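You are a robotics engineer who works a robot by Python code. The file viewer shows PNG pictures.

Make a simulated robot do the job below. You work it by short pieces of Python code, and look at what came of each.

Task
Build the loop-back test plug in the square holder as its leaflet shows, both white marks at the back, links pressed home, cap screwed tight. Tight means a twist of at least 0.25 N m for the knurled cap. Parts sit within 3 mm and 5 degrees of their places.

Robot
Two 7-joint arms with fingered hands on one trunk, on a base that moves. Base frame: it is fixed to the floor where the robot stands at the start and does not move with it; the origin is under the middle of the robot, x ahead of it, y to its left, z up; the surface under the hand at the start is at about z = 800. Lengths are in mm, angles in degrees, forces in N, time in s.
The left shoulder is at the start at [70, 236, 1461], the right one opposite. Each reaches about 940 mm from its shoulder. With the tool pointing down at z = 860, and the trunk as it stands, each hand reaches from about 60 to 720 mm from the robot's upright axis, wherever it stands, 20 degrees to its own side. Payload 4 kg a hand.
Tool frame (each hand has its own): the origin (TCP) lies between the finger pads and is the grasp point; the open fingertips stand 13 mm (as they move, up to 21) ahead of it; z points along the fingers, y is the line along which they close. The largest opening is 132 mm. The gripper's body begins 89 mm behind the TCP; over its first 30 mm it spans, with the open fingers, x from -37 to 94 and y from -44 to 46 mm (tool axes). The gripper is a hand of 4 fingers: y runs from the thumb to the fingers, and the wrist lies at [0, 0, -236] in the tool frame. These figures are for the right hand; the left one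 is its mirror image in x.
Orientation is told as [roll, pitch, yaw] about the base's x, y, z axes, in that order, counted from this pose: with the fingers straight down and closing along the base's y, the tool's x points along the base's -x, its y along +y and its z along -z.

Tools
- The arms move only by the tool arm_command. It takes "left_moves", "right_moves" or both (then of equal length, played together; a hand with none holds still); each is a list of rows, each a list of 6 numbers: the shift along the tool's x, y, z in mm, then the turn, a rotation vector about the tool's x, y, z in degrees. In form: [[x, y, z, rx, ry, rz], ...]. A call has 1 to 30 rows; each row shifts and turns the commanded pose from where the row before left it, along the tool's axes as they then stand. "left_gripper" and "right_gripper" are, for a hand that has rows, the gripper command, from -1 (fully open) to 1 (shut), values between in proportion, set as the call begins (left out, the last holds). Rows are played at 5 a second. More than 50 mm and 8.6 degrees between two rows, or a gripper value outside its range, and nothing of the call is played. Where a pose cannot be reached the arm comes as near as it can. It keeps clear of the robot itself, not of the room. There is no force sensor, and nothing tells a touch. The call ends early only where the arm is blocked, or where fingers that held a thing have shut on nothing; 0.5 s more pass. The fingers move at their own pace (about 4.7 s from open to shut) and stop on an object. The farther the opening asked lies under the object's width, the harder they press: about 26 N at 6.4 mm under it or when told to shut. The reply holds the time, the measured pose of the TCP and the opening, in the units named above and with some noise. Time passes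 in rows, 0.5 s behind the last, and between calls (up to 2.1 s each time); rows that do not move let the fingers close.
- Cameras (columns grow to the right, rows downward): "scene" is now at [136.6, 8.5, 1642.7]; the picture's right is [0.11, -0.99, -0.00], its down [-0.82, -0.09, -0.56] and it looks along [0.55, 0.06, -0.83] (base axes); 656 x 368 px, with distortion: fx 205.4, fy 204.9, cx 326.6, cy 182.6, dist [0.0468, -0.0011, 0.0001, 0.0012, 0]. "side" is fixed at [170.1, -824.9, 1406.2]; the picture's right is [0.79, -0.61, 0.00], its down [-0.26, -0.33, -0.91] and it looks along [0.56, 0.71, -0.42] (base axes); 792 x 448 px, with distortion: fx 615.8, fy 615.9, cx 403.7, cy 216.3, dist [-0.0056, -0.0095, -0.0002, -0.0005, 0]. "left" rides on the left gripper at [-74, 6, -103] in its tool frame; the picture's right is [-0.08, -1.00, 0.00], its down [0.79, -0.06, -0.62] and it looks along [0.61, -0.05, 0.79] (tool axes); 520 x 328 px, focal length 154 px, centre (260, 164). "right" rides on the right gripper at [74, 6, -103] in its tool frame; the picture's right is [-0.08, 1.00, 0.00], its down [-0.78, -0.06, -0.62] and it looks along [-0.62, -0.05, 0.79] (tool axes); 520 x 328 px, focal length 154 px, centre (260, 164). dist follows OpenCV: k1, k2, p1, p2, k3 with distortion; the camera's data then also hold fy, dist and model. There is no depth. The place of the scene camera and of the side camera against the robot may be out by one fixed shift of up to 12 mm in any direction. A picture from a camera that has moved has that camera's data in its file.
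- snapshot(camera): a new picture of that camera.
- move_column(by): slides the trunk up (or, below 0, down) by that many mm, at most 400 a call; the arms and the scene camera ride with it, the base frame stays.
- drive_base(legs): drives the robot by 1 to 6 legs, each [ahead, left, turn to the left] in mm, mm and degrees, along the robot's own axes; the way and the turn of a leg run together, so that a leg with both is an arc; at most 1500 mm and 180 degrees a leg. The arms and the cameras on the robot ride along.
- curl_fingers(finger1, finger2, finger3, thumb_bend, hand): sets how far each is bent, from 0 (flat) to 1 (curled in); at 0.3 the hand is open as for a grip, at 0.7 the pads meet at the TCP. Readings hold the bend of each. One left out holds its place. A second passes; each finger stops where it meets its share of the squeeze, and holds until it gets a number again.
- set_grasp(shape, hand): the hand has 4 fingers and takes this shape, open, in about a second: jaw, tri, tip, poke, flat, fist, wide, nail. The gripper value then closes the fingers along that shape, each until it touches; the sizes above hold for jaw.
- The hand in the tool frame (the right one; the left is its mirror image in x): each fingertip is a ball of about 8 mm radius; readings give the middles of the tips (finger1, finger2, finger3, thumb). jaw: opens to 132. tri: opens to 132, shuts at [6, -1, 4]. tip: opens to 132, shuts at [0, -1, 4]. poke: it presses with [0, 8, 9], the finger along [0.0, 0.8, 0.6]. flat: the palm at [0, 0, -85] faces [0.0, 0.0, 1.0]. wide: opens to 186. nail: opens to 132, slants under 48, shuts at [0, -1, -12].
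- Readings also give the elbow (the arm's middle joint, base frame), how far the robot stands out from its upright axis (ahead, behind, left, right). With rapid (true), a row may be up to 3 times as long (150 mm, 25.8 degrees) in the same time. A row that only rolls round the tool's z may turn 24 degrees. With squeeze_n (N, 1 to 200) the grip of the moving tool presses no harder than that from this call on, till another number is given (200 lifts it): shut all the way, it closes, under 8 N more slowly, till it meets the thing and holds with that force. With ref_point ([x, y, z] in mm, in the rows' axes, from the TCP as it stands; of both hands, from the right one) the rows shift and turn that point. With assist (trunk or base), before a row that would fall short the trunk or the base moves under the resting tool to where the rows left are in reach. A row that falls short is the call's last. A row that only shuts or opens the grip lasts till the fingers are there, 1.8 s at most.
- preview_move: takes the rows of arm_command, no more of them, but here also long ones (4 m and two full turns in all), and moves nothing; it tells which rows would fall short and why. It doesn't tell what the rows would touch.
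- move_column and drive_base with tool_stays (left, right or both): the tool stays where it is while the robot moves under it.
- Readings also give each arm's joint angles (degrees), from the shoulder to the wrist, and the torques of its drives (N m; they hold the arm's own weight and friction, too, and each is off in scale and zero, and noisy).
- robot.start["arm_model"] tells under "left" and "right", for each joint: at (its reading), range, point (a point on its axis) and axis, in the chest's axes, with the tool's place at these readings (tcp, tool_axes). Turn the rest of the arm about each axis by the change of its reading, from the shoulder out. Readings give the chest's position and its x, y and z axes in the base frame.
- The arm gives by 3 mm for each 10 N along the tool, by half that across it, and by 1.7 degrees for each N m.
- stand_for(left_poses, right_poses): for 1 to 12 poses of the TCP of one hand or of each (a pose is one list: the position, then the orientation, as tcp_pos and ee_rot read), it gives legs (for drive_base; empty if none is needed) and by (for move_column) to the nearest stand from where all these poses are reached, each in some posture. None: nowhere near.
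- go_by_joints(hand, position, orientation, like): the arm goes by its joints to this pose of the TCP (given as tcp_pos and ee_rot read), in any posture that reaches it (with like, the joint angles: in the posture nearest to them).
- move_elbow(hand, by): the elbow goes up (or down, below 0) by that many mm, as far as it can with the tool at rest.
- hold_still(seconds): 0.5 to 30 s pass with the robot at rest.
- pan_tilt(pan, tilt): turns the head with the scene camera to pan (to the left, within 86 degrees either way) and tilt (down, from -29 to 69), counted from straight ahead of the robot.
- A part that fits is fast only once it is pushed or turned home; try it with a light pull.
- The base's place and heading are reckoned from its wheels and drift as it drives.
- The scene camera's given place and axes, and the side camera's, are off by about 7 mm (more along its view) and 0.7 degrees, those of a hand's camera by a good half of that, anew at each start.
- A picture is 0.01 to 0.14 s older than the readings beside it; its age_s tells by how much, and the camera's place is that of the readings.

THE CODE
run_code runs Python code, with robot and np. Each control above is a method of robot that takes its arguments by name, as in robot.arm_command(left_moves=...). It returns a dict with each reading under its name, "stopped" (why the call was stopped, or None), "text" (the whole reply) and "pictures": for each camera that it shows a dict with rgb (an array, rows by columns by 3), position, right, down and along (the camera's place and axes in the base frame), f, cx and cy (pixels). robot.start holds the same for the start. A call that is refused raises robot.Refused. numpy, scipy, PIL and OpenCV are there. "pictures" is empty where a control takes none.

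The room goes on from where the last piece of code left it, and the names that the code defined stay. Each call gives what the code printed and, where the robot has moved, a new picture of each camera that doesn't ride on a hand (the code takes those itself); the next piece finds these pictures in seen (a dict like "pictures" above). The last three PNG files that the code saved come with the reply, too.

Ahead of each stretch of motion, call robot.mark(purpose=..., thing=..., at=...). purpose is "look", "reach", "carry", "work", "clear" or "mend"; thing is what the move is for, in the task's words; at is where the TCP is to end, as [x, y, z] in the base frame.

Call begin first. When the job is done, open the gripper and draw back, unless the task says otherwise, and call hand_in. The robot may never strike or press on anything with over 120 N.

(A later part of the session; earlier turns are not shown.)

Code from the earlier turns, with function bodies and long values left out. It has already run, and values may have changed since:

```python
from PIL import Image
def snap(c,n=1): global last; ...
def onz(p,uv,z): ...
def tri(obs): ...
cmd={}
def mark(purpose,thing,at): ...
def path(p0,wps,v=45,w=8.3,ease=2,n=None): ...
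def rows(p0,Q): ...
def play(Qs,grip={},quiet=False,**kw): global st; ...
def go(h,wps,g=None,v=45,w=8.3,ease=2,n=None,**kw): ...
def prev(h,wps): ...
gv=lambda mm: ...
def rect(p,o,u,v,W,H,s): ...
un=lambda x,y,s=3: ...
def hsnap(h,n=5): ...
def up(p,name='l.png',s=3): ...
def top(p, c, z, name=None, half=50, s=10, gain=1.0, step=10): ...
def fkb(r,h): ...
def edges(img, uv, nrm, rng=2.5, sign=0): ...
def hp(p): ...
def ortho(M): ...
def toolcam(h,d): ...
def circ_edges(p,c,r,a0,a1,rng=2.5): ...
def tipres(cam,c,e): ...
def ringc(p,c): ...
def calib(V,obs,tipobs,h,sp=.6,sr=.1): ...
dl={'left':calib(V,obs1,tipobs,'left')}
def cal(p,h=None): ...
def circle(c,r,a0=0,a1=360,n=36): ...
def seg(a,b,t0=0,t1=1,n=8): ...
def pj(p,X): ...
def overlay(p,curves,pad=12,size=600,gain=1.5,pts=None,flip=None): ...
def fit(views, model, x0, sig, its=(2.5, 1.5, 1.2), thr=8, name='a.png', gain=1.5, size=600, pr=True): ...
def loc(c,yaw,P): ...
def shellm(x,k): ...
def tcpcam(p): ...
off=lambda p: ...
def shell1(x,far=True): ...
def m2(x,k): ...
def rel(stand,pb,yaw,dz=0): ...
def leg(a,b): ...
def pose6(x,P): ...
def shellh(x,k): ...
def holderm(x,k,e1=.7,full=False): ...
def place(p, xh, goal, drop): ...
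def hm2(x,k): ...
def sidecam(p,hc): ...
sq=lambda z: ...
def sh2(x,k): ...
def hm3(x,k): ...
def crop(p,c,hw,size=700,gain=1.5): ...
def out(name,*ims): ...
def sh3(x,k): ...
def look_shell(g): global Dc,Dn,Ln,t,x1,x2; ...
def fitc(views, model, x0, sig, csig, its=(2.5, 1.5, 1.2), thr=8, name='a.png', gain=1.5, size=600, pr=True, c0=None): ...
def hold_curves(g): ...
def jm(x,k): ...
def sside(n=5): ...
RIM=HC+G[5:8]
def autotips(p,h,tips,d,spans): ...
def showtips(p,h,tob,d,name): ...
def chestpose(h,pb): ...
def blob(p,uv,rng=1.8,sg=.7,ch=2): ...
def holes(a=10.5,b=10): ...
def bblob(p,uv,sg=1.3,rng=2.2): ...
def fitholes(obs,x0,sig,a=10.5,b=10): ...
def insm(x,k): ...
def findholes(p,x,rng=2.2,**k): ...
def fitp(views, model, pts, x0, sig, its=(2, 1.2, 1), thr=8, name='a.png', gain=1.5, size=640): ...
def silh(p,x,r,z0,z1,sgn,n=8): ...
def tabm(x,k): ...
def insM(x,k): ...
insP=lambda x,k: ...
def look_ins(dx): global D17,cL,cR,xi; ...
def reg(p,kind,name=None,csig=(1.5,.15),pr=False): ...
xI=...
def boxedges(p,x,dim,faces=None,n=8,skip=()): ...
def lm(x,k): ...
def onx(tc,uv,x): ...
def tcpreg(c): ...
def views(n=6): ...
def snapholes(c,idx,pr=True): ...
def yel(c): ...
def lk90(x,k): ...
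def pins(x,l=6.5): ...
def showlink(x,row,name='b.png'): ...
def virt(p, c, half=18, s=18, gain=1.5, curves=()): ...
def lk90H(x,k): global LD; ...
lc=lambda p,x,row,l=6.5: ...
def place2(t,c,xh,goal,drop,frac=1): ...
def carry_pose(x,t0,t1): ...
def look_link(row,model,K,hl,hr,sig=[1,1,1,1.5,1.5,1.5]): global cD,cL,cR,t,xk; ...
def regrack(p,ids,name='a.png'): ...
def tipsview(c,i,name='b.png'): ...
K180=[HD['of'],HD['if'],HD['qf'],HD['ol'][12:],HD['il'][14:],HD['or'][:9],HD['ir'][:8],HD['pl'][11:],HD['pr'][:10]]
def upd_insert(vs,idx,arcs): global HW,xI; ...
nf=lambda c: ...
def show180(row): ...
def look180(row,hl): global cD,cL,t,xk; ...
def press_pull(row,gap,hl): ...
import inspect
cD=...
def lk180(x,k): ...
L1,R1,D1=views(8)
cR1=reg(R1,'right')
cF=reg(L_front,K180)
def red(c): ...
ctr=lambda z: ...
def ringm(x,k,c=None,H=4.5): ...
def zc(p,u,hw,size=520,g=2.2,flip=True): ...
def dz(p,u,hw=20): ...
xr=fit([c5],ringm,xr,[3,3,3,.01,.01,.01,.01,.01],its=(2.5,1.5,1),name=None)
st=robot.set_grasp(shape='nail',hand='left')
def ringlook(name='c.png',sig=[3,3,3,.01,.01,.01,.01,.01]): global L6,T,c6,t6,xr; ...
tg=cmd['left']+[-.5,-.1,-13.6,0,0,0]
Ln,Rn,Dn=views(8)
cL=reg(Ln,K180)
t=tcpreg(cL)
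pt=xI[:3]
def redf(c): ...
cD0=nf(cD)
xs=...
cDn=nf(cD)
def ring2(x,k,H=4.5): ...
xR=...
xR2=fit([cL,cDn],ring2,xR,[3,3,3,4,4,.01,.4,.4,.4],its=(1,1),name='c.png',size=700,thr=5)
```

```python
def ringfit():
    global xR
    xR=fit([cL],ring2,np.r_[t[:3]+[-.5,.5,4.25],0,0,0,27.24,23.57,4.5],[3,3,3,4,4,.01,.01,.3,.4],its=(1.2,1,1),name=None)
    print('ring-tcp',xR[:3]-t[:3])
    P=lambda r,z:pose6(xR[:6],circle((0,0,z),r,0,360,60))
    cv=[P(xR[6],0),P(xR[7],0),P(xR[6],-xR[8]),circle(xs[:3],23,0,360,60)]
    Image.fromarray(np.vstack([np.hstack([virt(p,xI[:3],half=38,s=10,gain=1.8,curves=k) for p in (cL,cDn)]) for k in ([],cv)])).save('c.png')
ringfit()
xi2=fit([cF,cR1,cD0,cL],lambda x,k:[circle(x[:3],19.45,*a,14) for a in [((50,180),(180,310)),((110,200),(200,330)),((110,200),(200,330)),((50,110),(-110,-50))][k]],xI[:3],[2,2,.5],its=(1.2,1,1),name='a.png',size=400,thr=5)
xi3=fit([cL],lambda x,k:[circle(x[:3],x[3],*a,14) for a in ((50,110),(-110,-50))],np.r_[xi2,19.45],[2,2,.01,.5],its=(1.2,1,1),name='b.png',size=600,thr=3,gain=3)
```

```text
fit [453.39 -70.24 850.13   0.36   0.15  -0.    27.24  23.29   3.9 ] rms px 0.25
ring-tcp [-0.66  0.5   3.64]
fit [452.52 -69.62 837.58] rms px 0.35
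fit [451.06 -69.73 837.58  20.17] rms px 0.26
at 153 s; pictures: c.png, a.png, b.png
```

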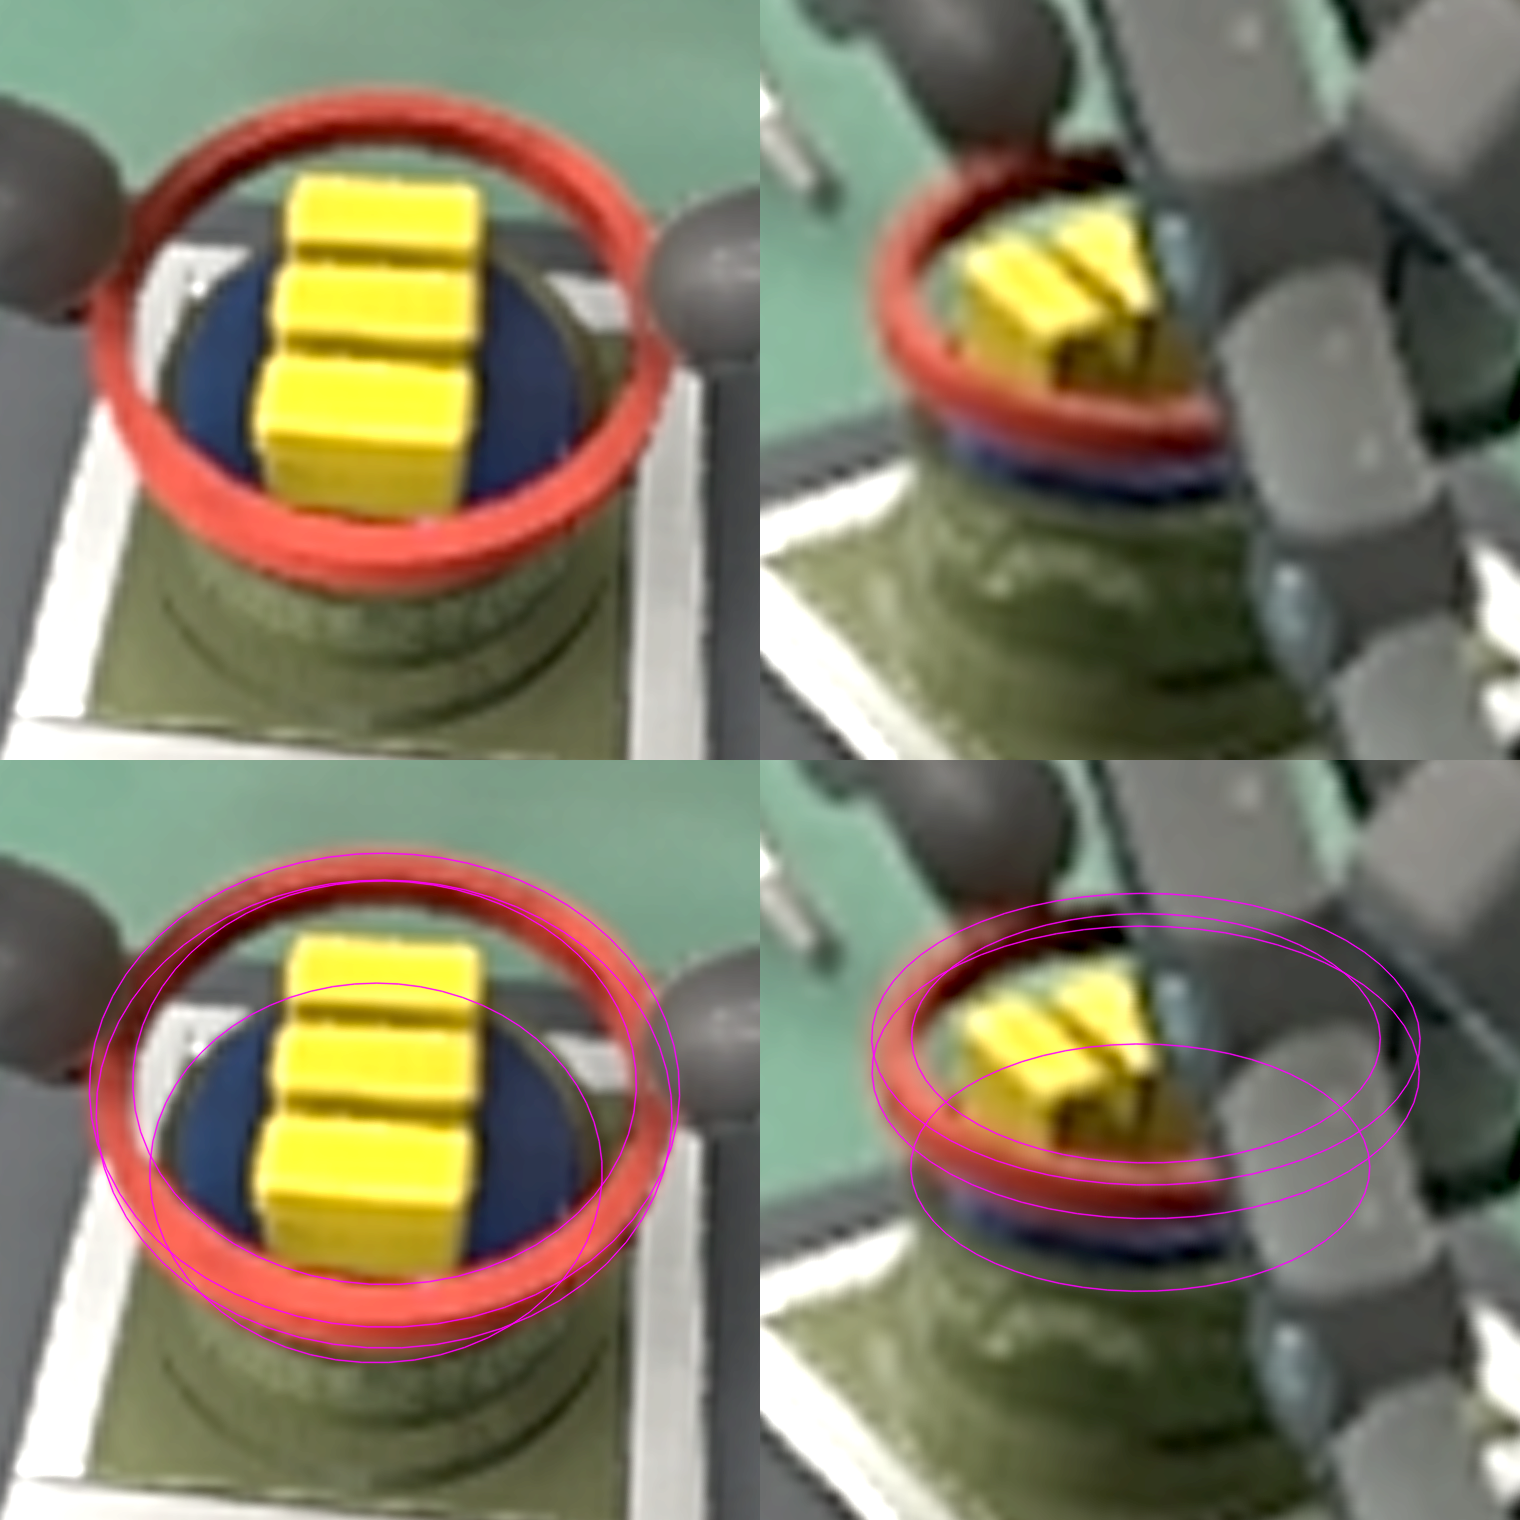

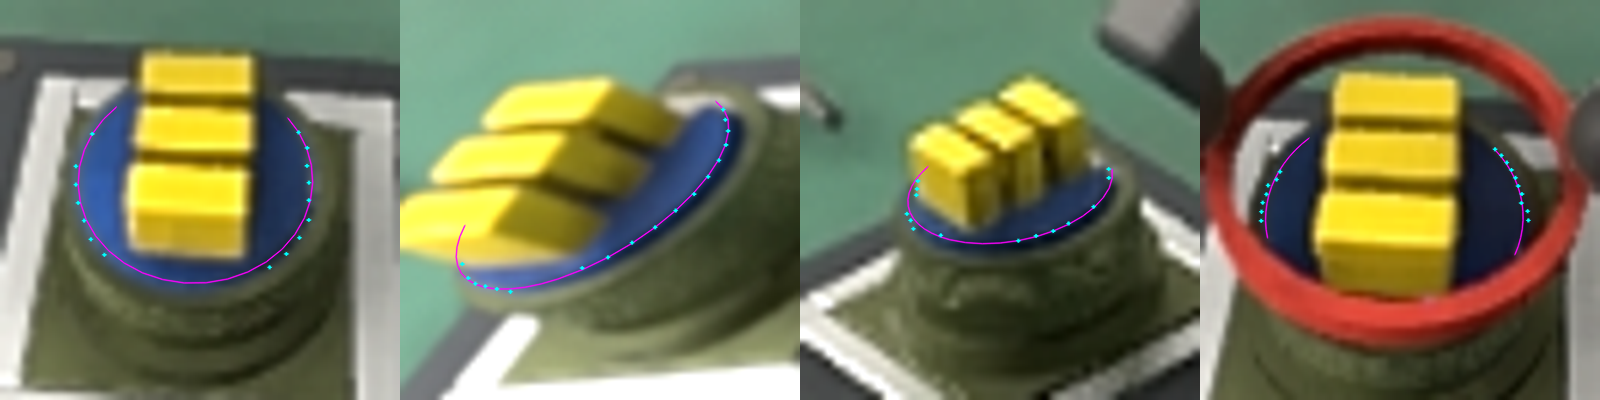

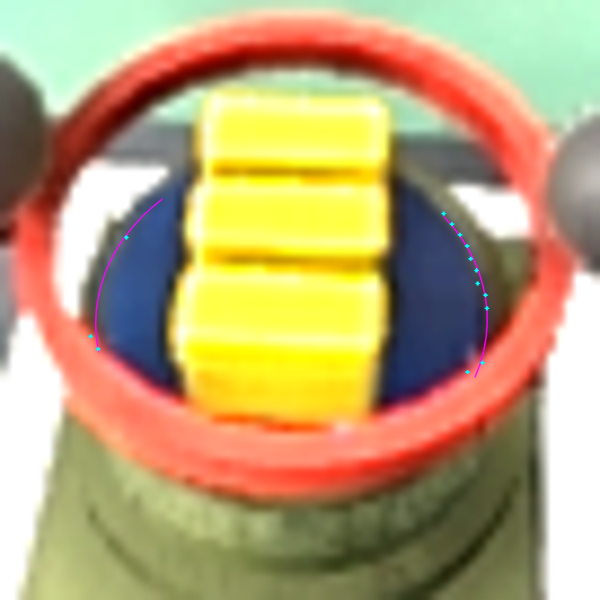

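```python
c=cmd['left']+[-.3,.35,-14,0,0,0]
play({'left':np.array([c+[0,0,z,0,0,0] for z in (11,7,4.5,3,2,1,0)])})
def rl():
    global Ln,Dn,cL,cDn,t
    Ln=hsnap('left',8);Dn=sside(8);cL=reg(Ln,K180);t=tcpreg(cL);print('tcp-cmd',t-cmd['left']);cDn=nf(cD);cDn['rgb']=Dn['rgb'];ringfit()
rl()
```

```text
t 155.4 stopped: None base [202.5, -208.5, 15.5] chest [209.4, -206.1, 1321.6]
left tcp(bench) [454.5  -68.38 830.8 ] [   0.2   -0.1 -179.9] cmd [454.5  -70.35 832.     0.3    0.   180.  ] gap 47.2 
   q [79.1, 34.9, -118.5, 128.2, -66.5, -28.2, 85.5] tau [13.93, 2.3, 4.43, 3.13, -0.05, 0.0, -0.05] elbow [ 492.  192. 1252.] 
   tips [[-23.2, 91.4, -3.0], [-0.2, 29.9, -10.6], [23.5, 86.4, 0.7], [0.0, -32.8, -11.7]] [0.12, 0.6, 0.18, 0.42]
tcp-cmd [-1.19  0.54 -0.63 -0.05 -0.1   0.08]
fit [452.75 -69.3  835.     0.38   0.78   0.    27.24  23.56   4.49] rms px 0.30
ring-tcp [-0.56  0.51  3.63]
at 155 s; pictures: scene, side, c.png
```

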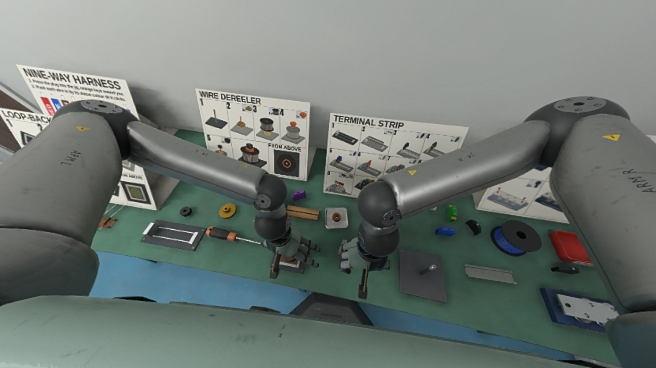

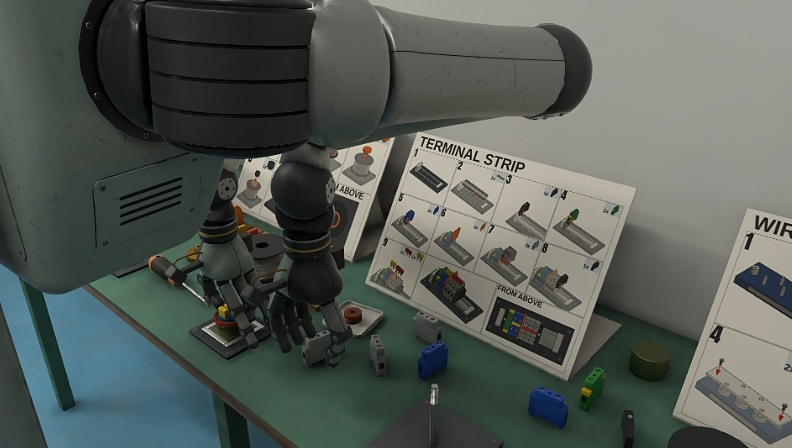

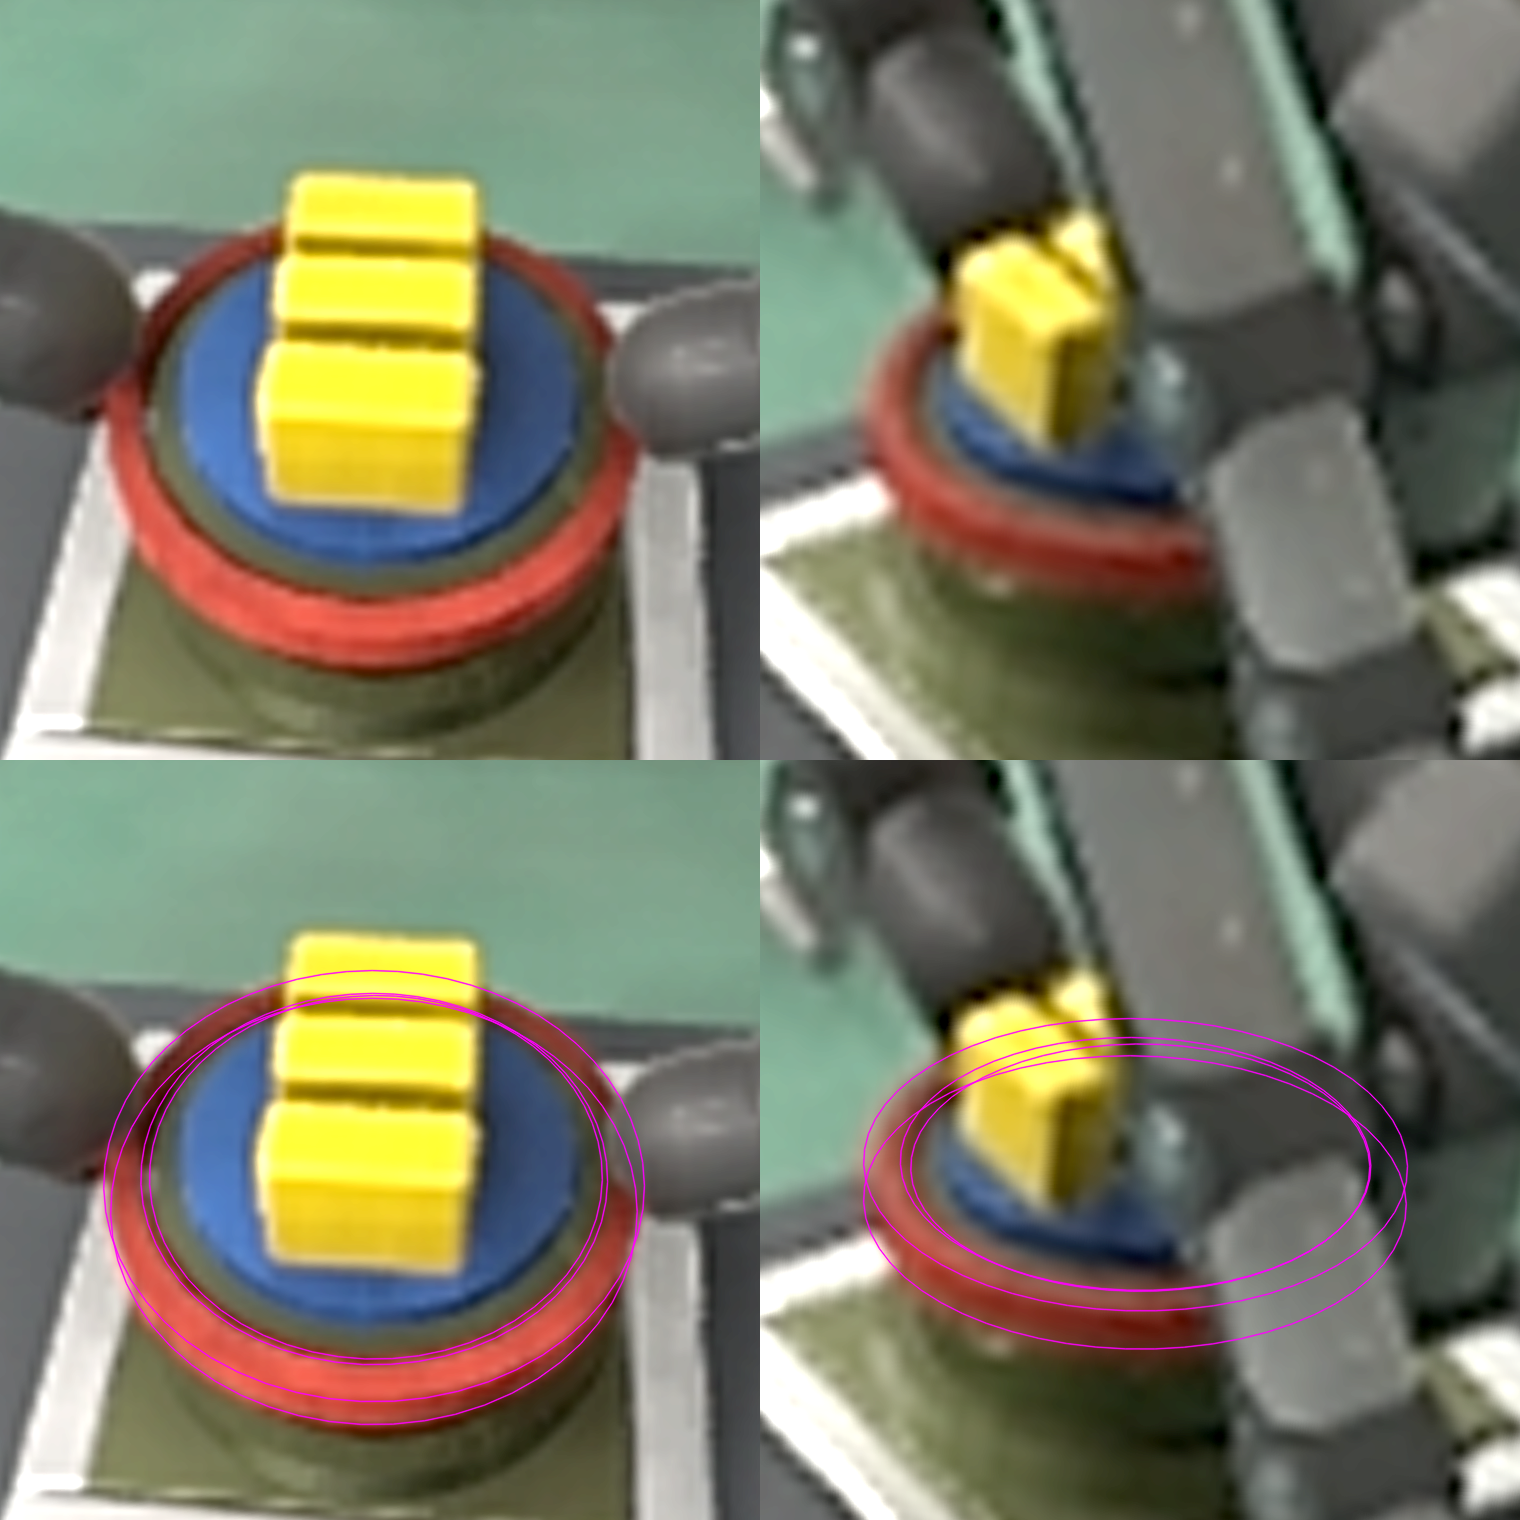

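```python
c=cmd['left']+[.1,-.6,-14.5,0,0,0]
play({'left':np.array([c+[0,0,z,0,0,0] for z in (13,10,7,4,1.5,0)])})
rl()
```

```text
t 157.1 stopped: None base [202.5, -208.4, 15.5] chest [209.1, -206.4, 1321.7]
left tcp(bench) [453.73 -70.78 818.3 ] [   0.5    0.  -179.9] cmd [454.6  -70.95 817.5    0.3    0.   180.  ] gap 43.7 
   q [77.4, 34.6, -118.9, 126.4, -65.1, -29.4, 83.7] tau [12.39, 2.18, 3.87, 2.25, 0.06, -0.07, -0.01] elbow [ 491.  189. 1242.] 
   tips [[-23.2, 91.4, -3.0], [-0.1, 31.1, -11.3], [23.5, 86.4, 0.7], [-0.5, -33.0, -12.3]] [0.12, 0.6, 0.18, 0.42]
tcp-cmd [-1.68 -0.31  1.19  0.03  0.07  0.07]
fit [452.24 -70.67 823.14  -0.27   0.06  -0.    27.24  23.56   5.  ] rms px 0.25
ring-tcp [-0.67  0.59  4.45]
at 157 s; pictures: scene, side, c.png
```

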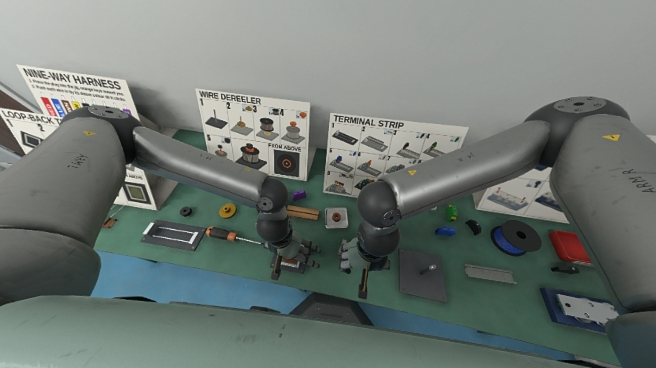

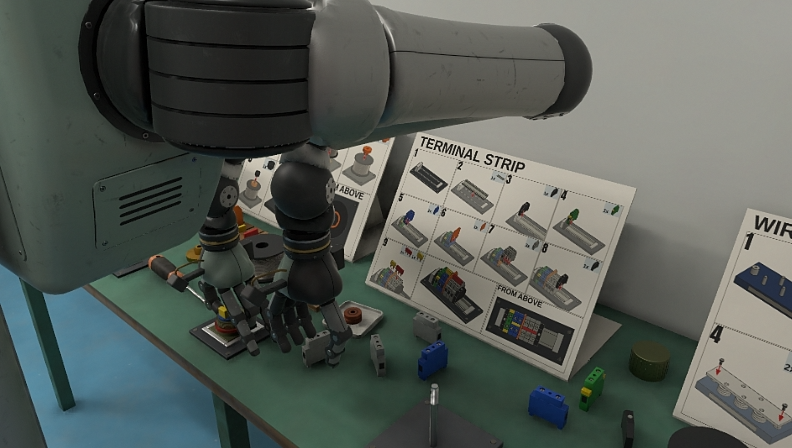

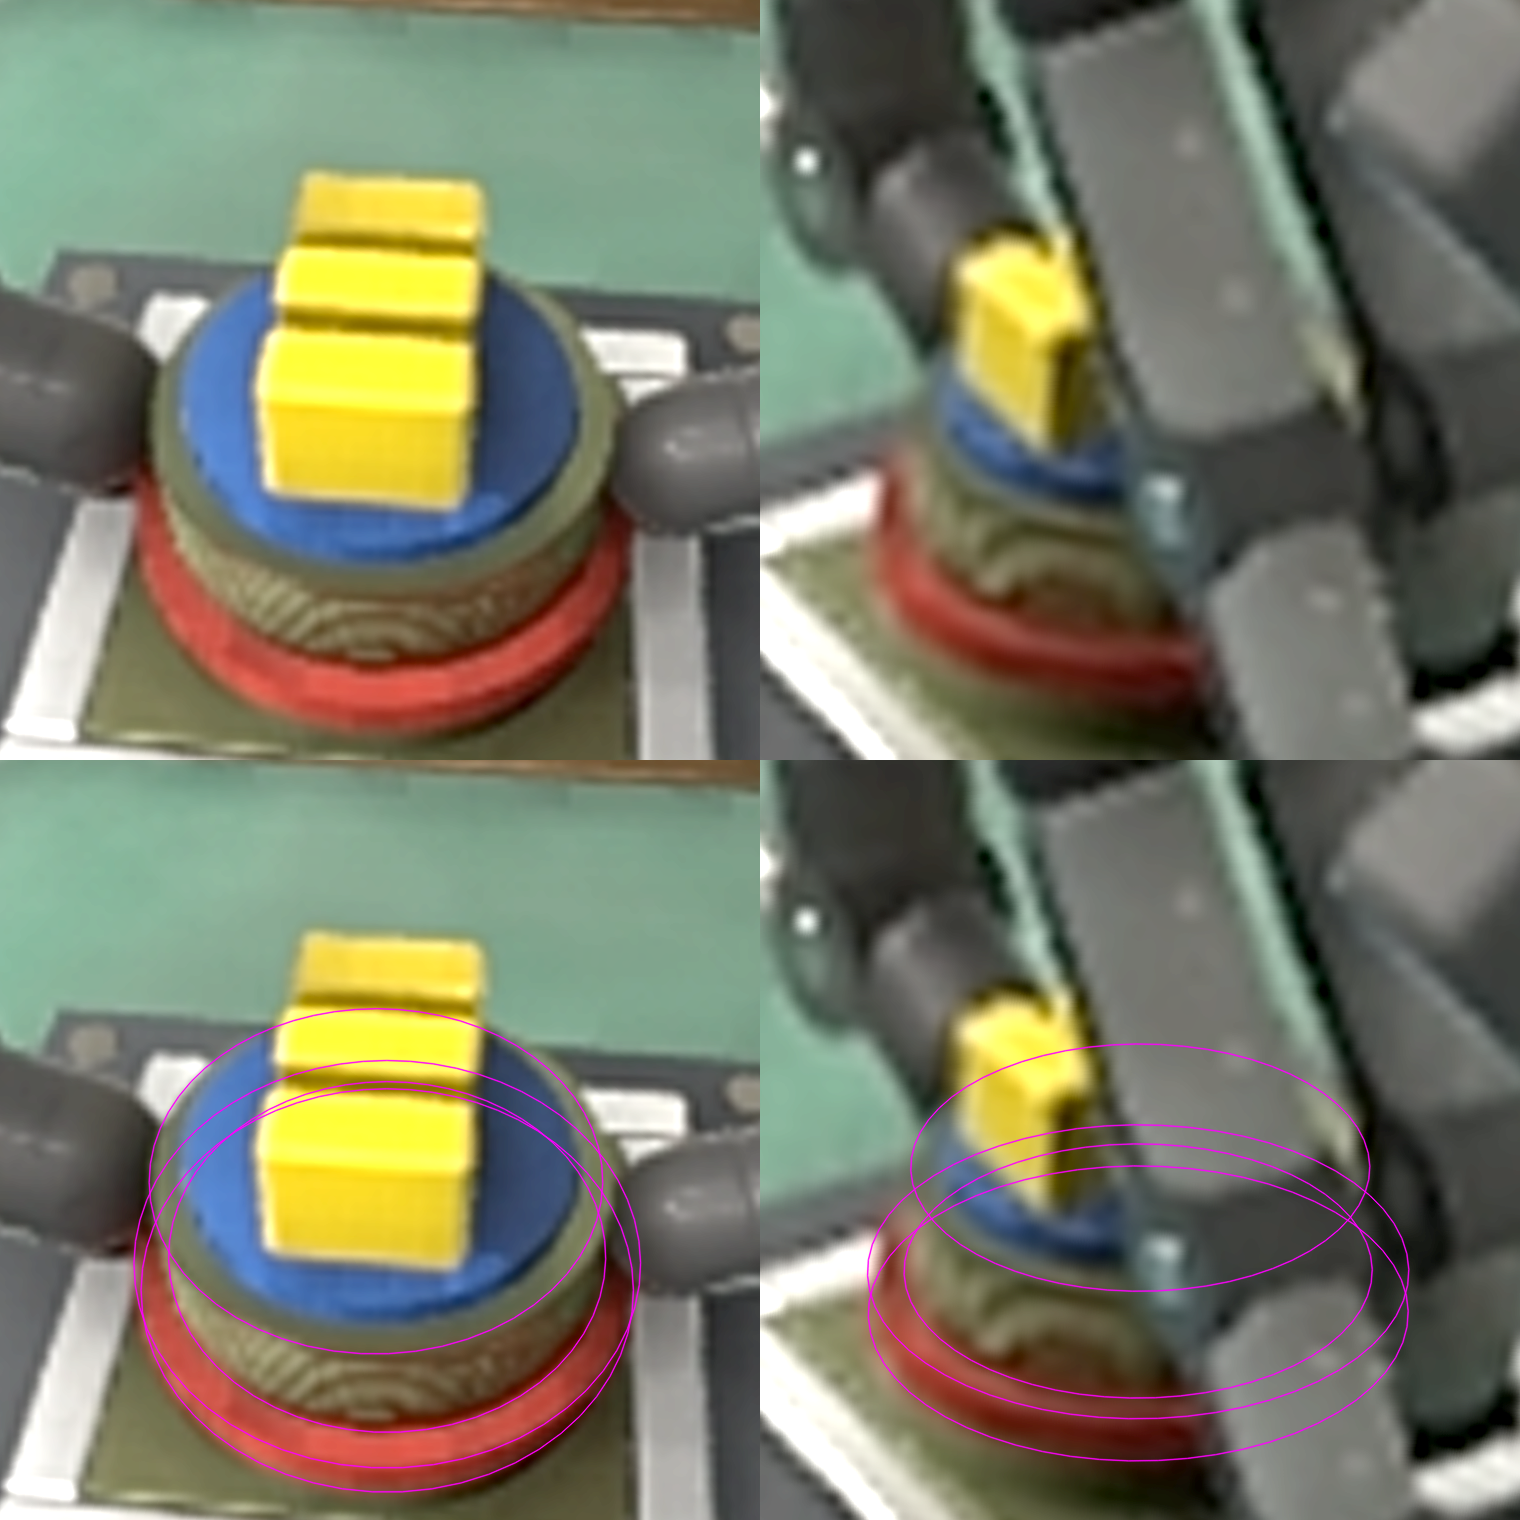

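```python
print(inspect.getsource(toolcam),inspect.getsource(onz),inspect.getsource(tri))
def toolpt(h,u,x):
    tc=toolcam(h,dl[h]);u=un(*u)
    d=np.array(tc['along'])+np.array(tc['right'])*(u[0]-tc['cx'])/tc['f']+np.array(tc['down'])*(u[1]-tc['cy'])/tc['f']
    o=np.array(tc['position']);return (o+d*(x-o[0])/d[0]).round(1)
print('right 52: f1 pip',toolpt('right',(410,530),32),'edge',toolpt('right',(343,515),32),'prox',toolpt('right',(298,230),25),toolpt('right',(262,110),28))
print('thumb pip',toolpt('right',(1058,393),11),'edge',toolpt('right',(1116,380),11),'prox',toolpt('right',(1097,120),3))
print('left 66: thumb pip',toolpt('left',(455,378),-11),toolpt('left',(398,358),-11),'open',toolpt('left',(440,380),-11))
print('left idle pip',toolpt('left',(1172,495),-32),toolpt('left',(1240,480),-32))
Dq=sside(10);Sq=snap('scene',6)
out('a.png',crop(Dq,(790,-620,880),150,size=900,gain=1.4))
out('b.png',crop(Dq,(809,-622,818),32,size=640,gain=2))
```

```text
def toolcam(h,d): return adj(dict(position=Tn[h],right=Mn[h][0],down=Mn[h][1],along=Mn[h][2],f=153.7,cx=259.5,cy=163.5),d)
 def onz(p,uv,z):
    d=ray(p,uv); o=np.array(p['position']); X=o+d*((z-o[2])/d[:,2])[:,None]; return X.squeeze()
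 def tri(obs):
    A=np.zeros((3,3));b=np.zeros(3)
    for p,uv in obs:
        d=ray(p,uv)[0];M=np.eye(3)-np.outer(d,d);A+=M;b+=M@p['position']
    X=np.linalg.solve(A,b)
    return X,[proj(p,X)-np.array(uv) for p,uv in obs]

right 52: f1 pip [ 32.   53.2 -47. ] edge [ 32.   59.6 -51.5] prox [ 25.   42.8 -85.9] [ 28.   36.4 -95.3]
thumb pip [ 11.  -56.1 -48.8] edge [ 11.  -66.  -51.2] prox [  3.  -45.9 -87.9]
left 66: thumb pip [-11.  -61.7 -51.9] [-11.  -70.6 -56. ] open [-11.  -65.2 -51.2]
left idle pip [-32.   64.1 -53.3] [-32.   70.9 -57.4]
at 157 s; pictures: a.png, b.png
```

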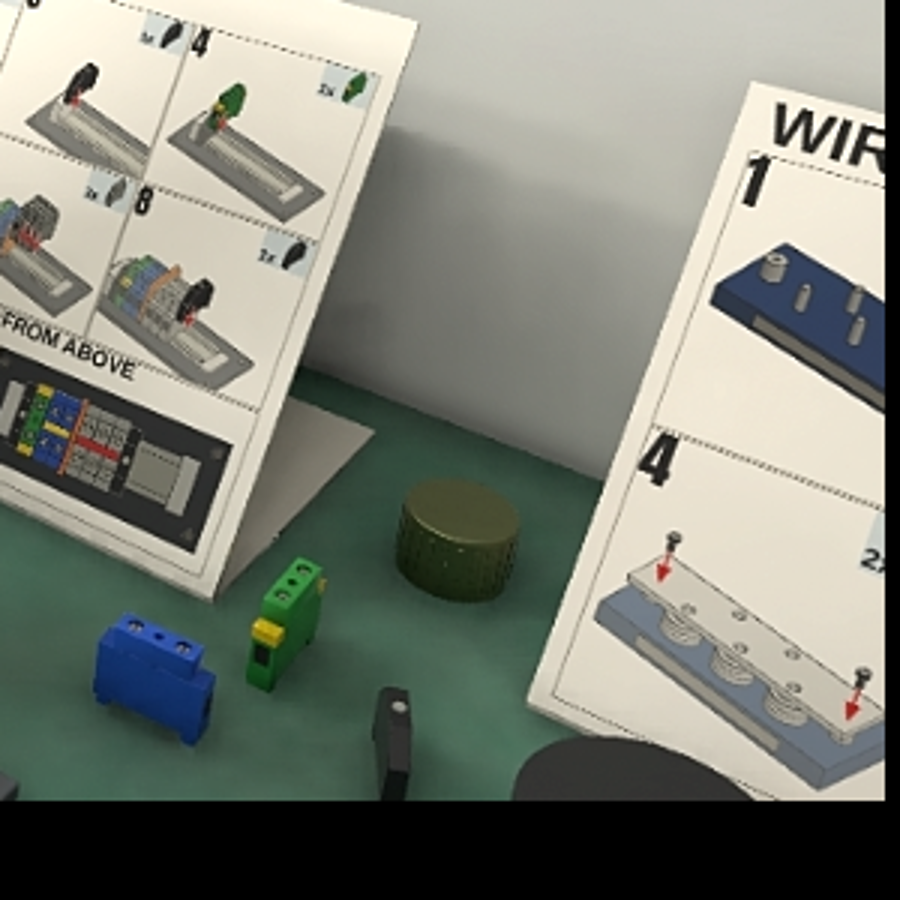

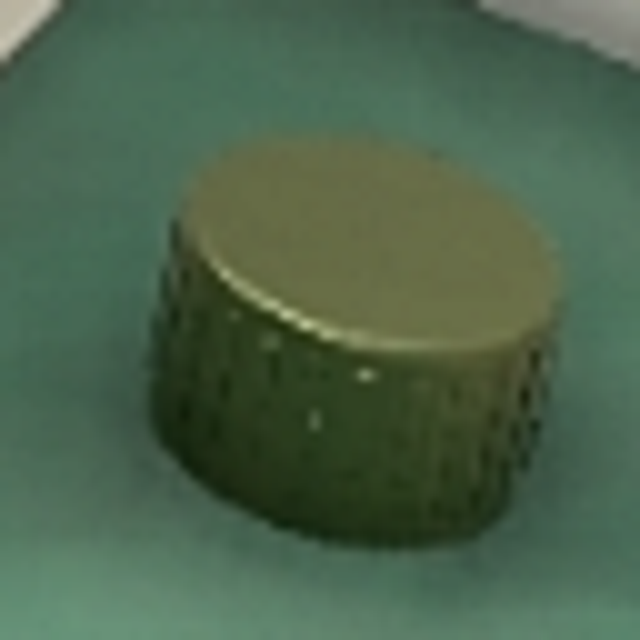

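```python
c=cmd['left'].copy()
mark('clear','O-ring',np.array([454.6,-70.9,880]))
Q=np.vstack([[c,c+[0,0,1,0,0,0],c+[0,0,4,0,0,0],c+[0,0,9,0,0,0]],path(c+[0,0,9,0,0,0],[(454.6,-70.9,880,180)],v=18,ease=1)])
play({'left':Q},{'left':gv(61)},squeeze_n=14)
Ln,Rn,Dn=views(8)
cL=reg(Ln,K180);cDn=nf(cD);cDn['rgb']=Dn['rgb']
out('c.png',*[virt(p,xI[:3]-[0,0,10],half=42,s=9,gain=1.5) for p in (cL,cDn)])
prev('right',[(560,-400,915,0),(700,-615,915,0)])
prev('right',[(560,-400,915,0),(700,-615,915,0),(809,-616,880,0),(809,-622,824,0)])
```

```text
t 160.2 stopped: None base [202.5, -208.5, 15.5] chest [209.3, -206.0, 1321.3]
left tcp(bench) [456.08 -69.7  881.2 ] [  -0.1    0.1 -179.8] cmd [454.6 -70.9 880.    0.    0.  180. ] gap 61.3 
   q [85.4, 34.9, -115.6, 134.8, -72.0, -22.4, 93.0] tau [13.37, 1.0, 4.34, 2.19, 0.06, 0.06, 0.02] elbow [ 500.  191. 1282.] 
   tips [[-22.8, 100.5, -10.3], [0.3, 37.9, -2.3], [22.8, 102.4, -12.5], [0.0, -40.1, -2.8]] [0.02, 0.53, 0.01, 0.42]
12 every row is in reach
right fingertips at the last pose, as now bent (base frame): [[777.0, -440.0, 911.0], [799.0, -435.0, 911.0], [822.0, -431.0, 911.0], [813.0, -504.0, 913.0]]
16 every row is in reach
right fingertips at the last pose, as now bent (base frame): [[885.0, -425.0, 819.0], [907.0, -421.0, 819.0], [930.0, -416.0, 819.0], [921.0, -489.0, 821.0]]
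at 160 s; pictures: scene, side, c.png
```

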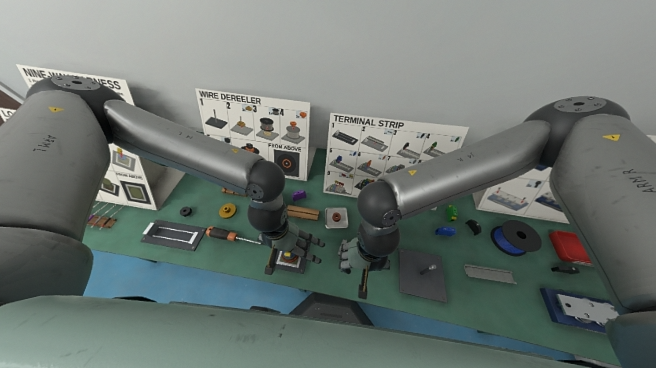

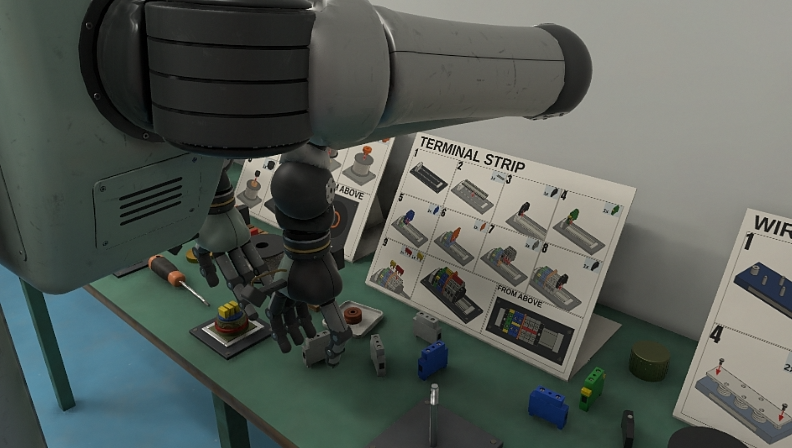

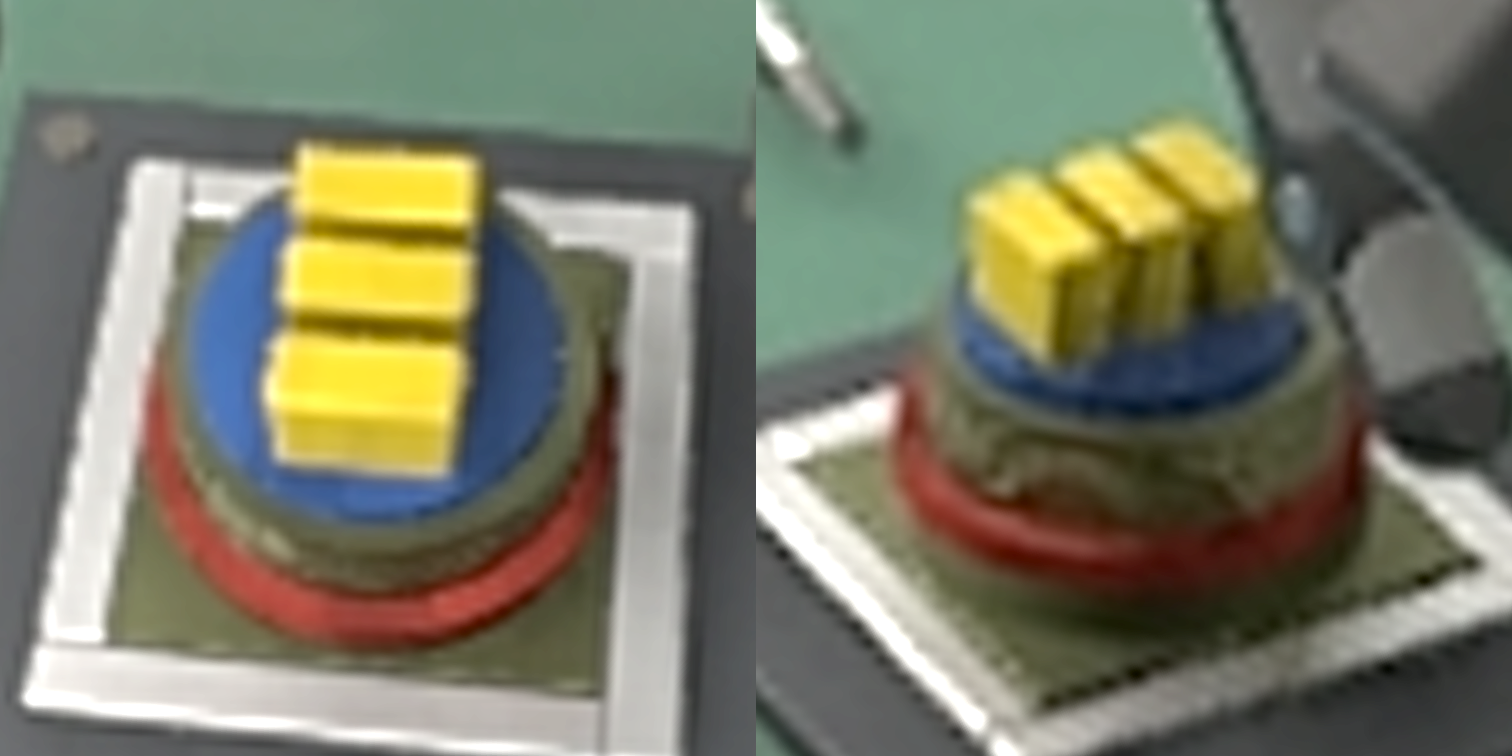

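```python
cL_ring=cL
mark('reach','knurled cap',np.array([809,-622,826]))
Qr=path(cmd['right'],[(560,-400,915,0),(700,-615,915,0)],v=42)
Ql=path(cmd['left'],[(450,185,890,180)],n=len(Qr))
play({'left':Ql,'right':Qr})
Ln,Rn,Dn=views(8);Ra=Rn;D_ring=Dn;L_ring=Ln
up(Rn,'a.png');up(Ln,'b.png')
```

```text
t 163.6 stopped: None base [202.5, -208.5, 15.5] chest [208.5, -207.2, 1322.8]
left tcp(bench) [450.57 184.42 889.2 ] [  -0.1    0.  -179.8] cmd [450. 185. 890.   0.   0. 180.] gap 61.3 
   q [90.7, 86.2, -116.5, 127.1, -68.9, -15.4, 33.9] tau [7.48, 0.02, 5.01, 1.25, -0.1, -0.02, 0.03] elbow [ 239.  345. 1309.] 
   tips [[-22.8, 100.5, -10.3], [0.3, 37.9, -2.3], [22.8, 102.4, -12.5], [0.0, -40.1, -2.8]] [0.02, 0.53, 0.01, 0.42]
right tcp(bench) [ 702.21 -614.68  915.1 ] [0.2 0.2 0.2] cmd [ 700. -615.  915.    0.    0.    0.] gap 52.2 
   q [98.7, 59.3, -119.7, 93.7, -67.6, 3.2, 37.9] tau [20.86, -2.36, 9.83, -0.15, -0.12, 0.03, 0.06] elbow [ 470. -742. 1336.] 
   tips [[22.6, 34.2, 4.6], [0.7, 34.4, 5.1], [-22.8, 34.0, 4.0], [-0.1, -35.8, 2.7]] [0.54, 0.54, 0.54, 0.54]
at 164 s; pictures: scene, side, a.png, b.png
```

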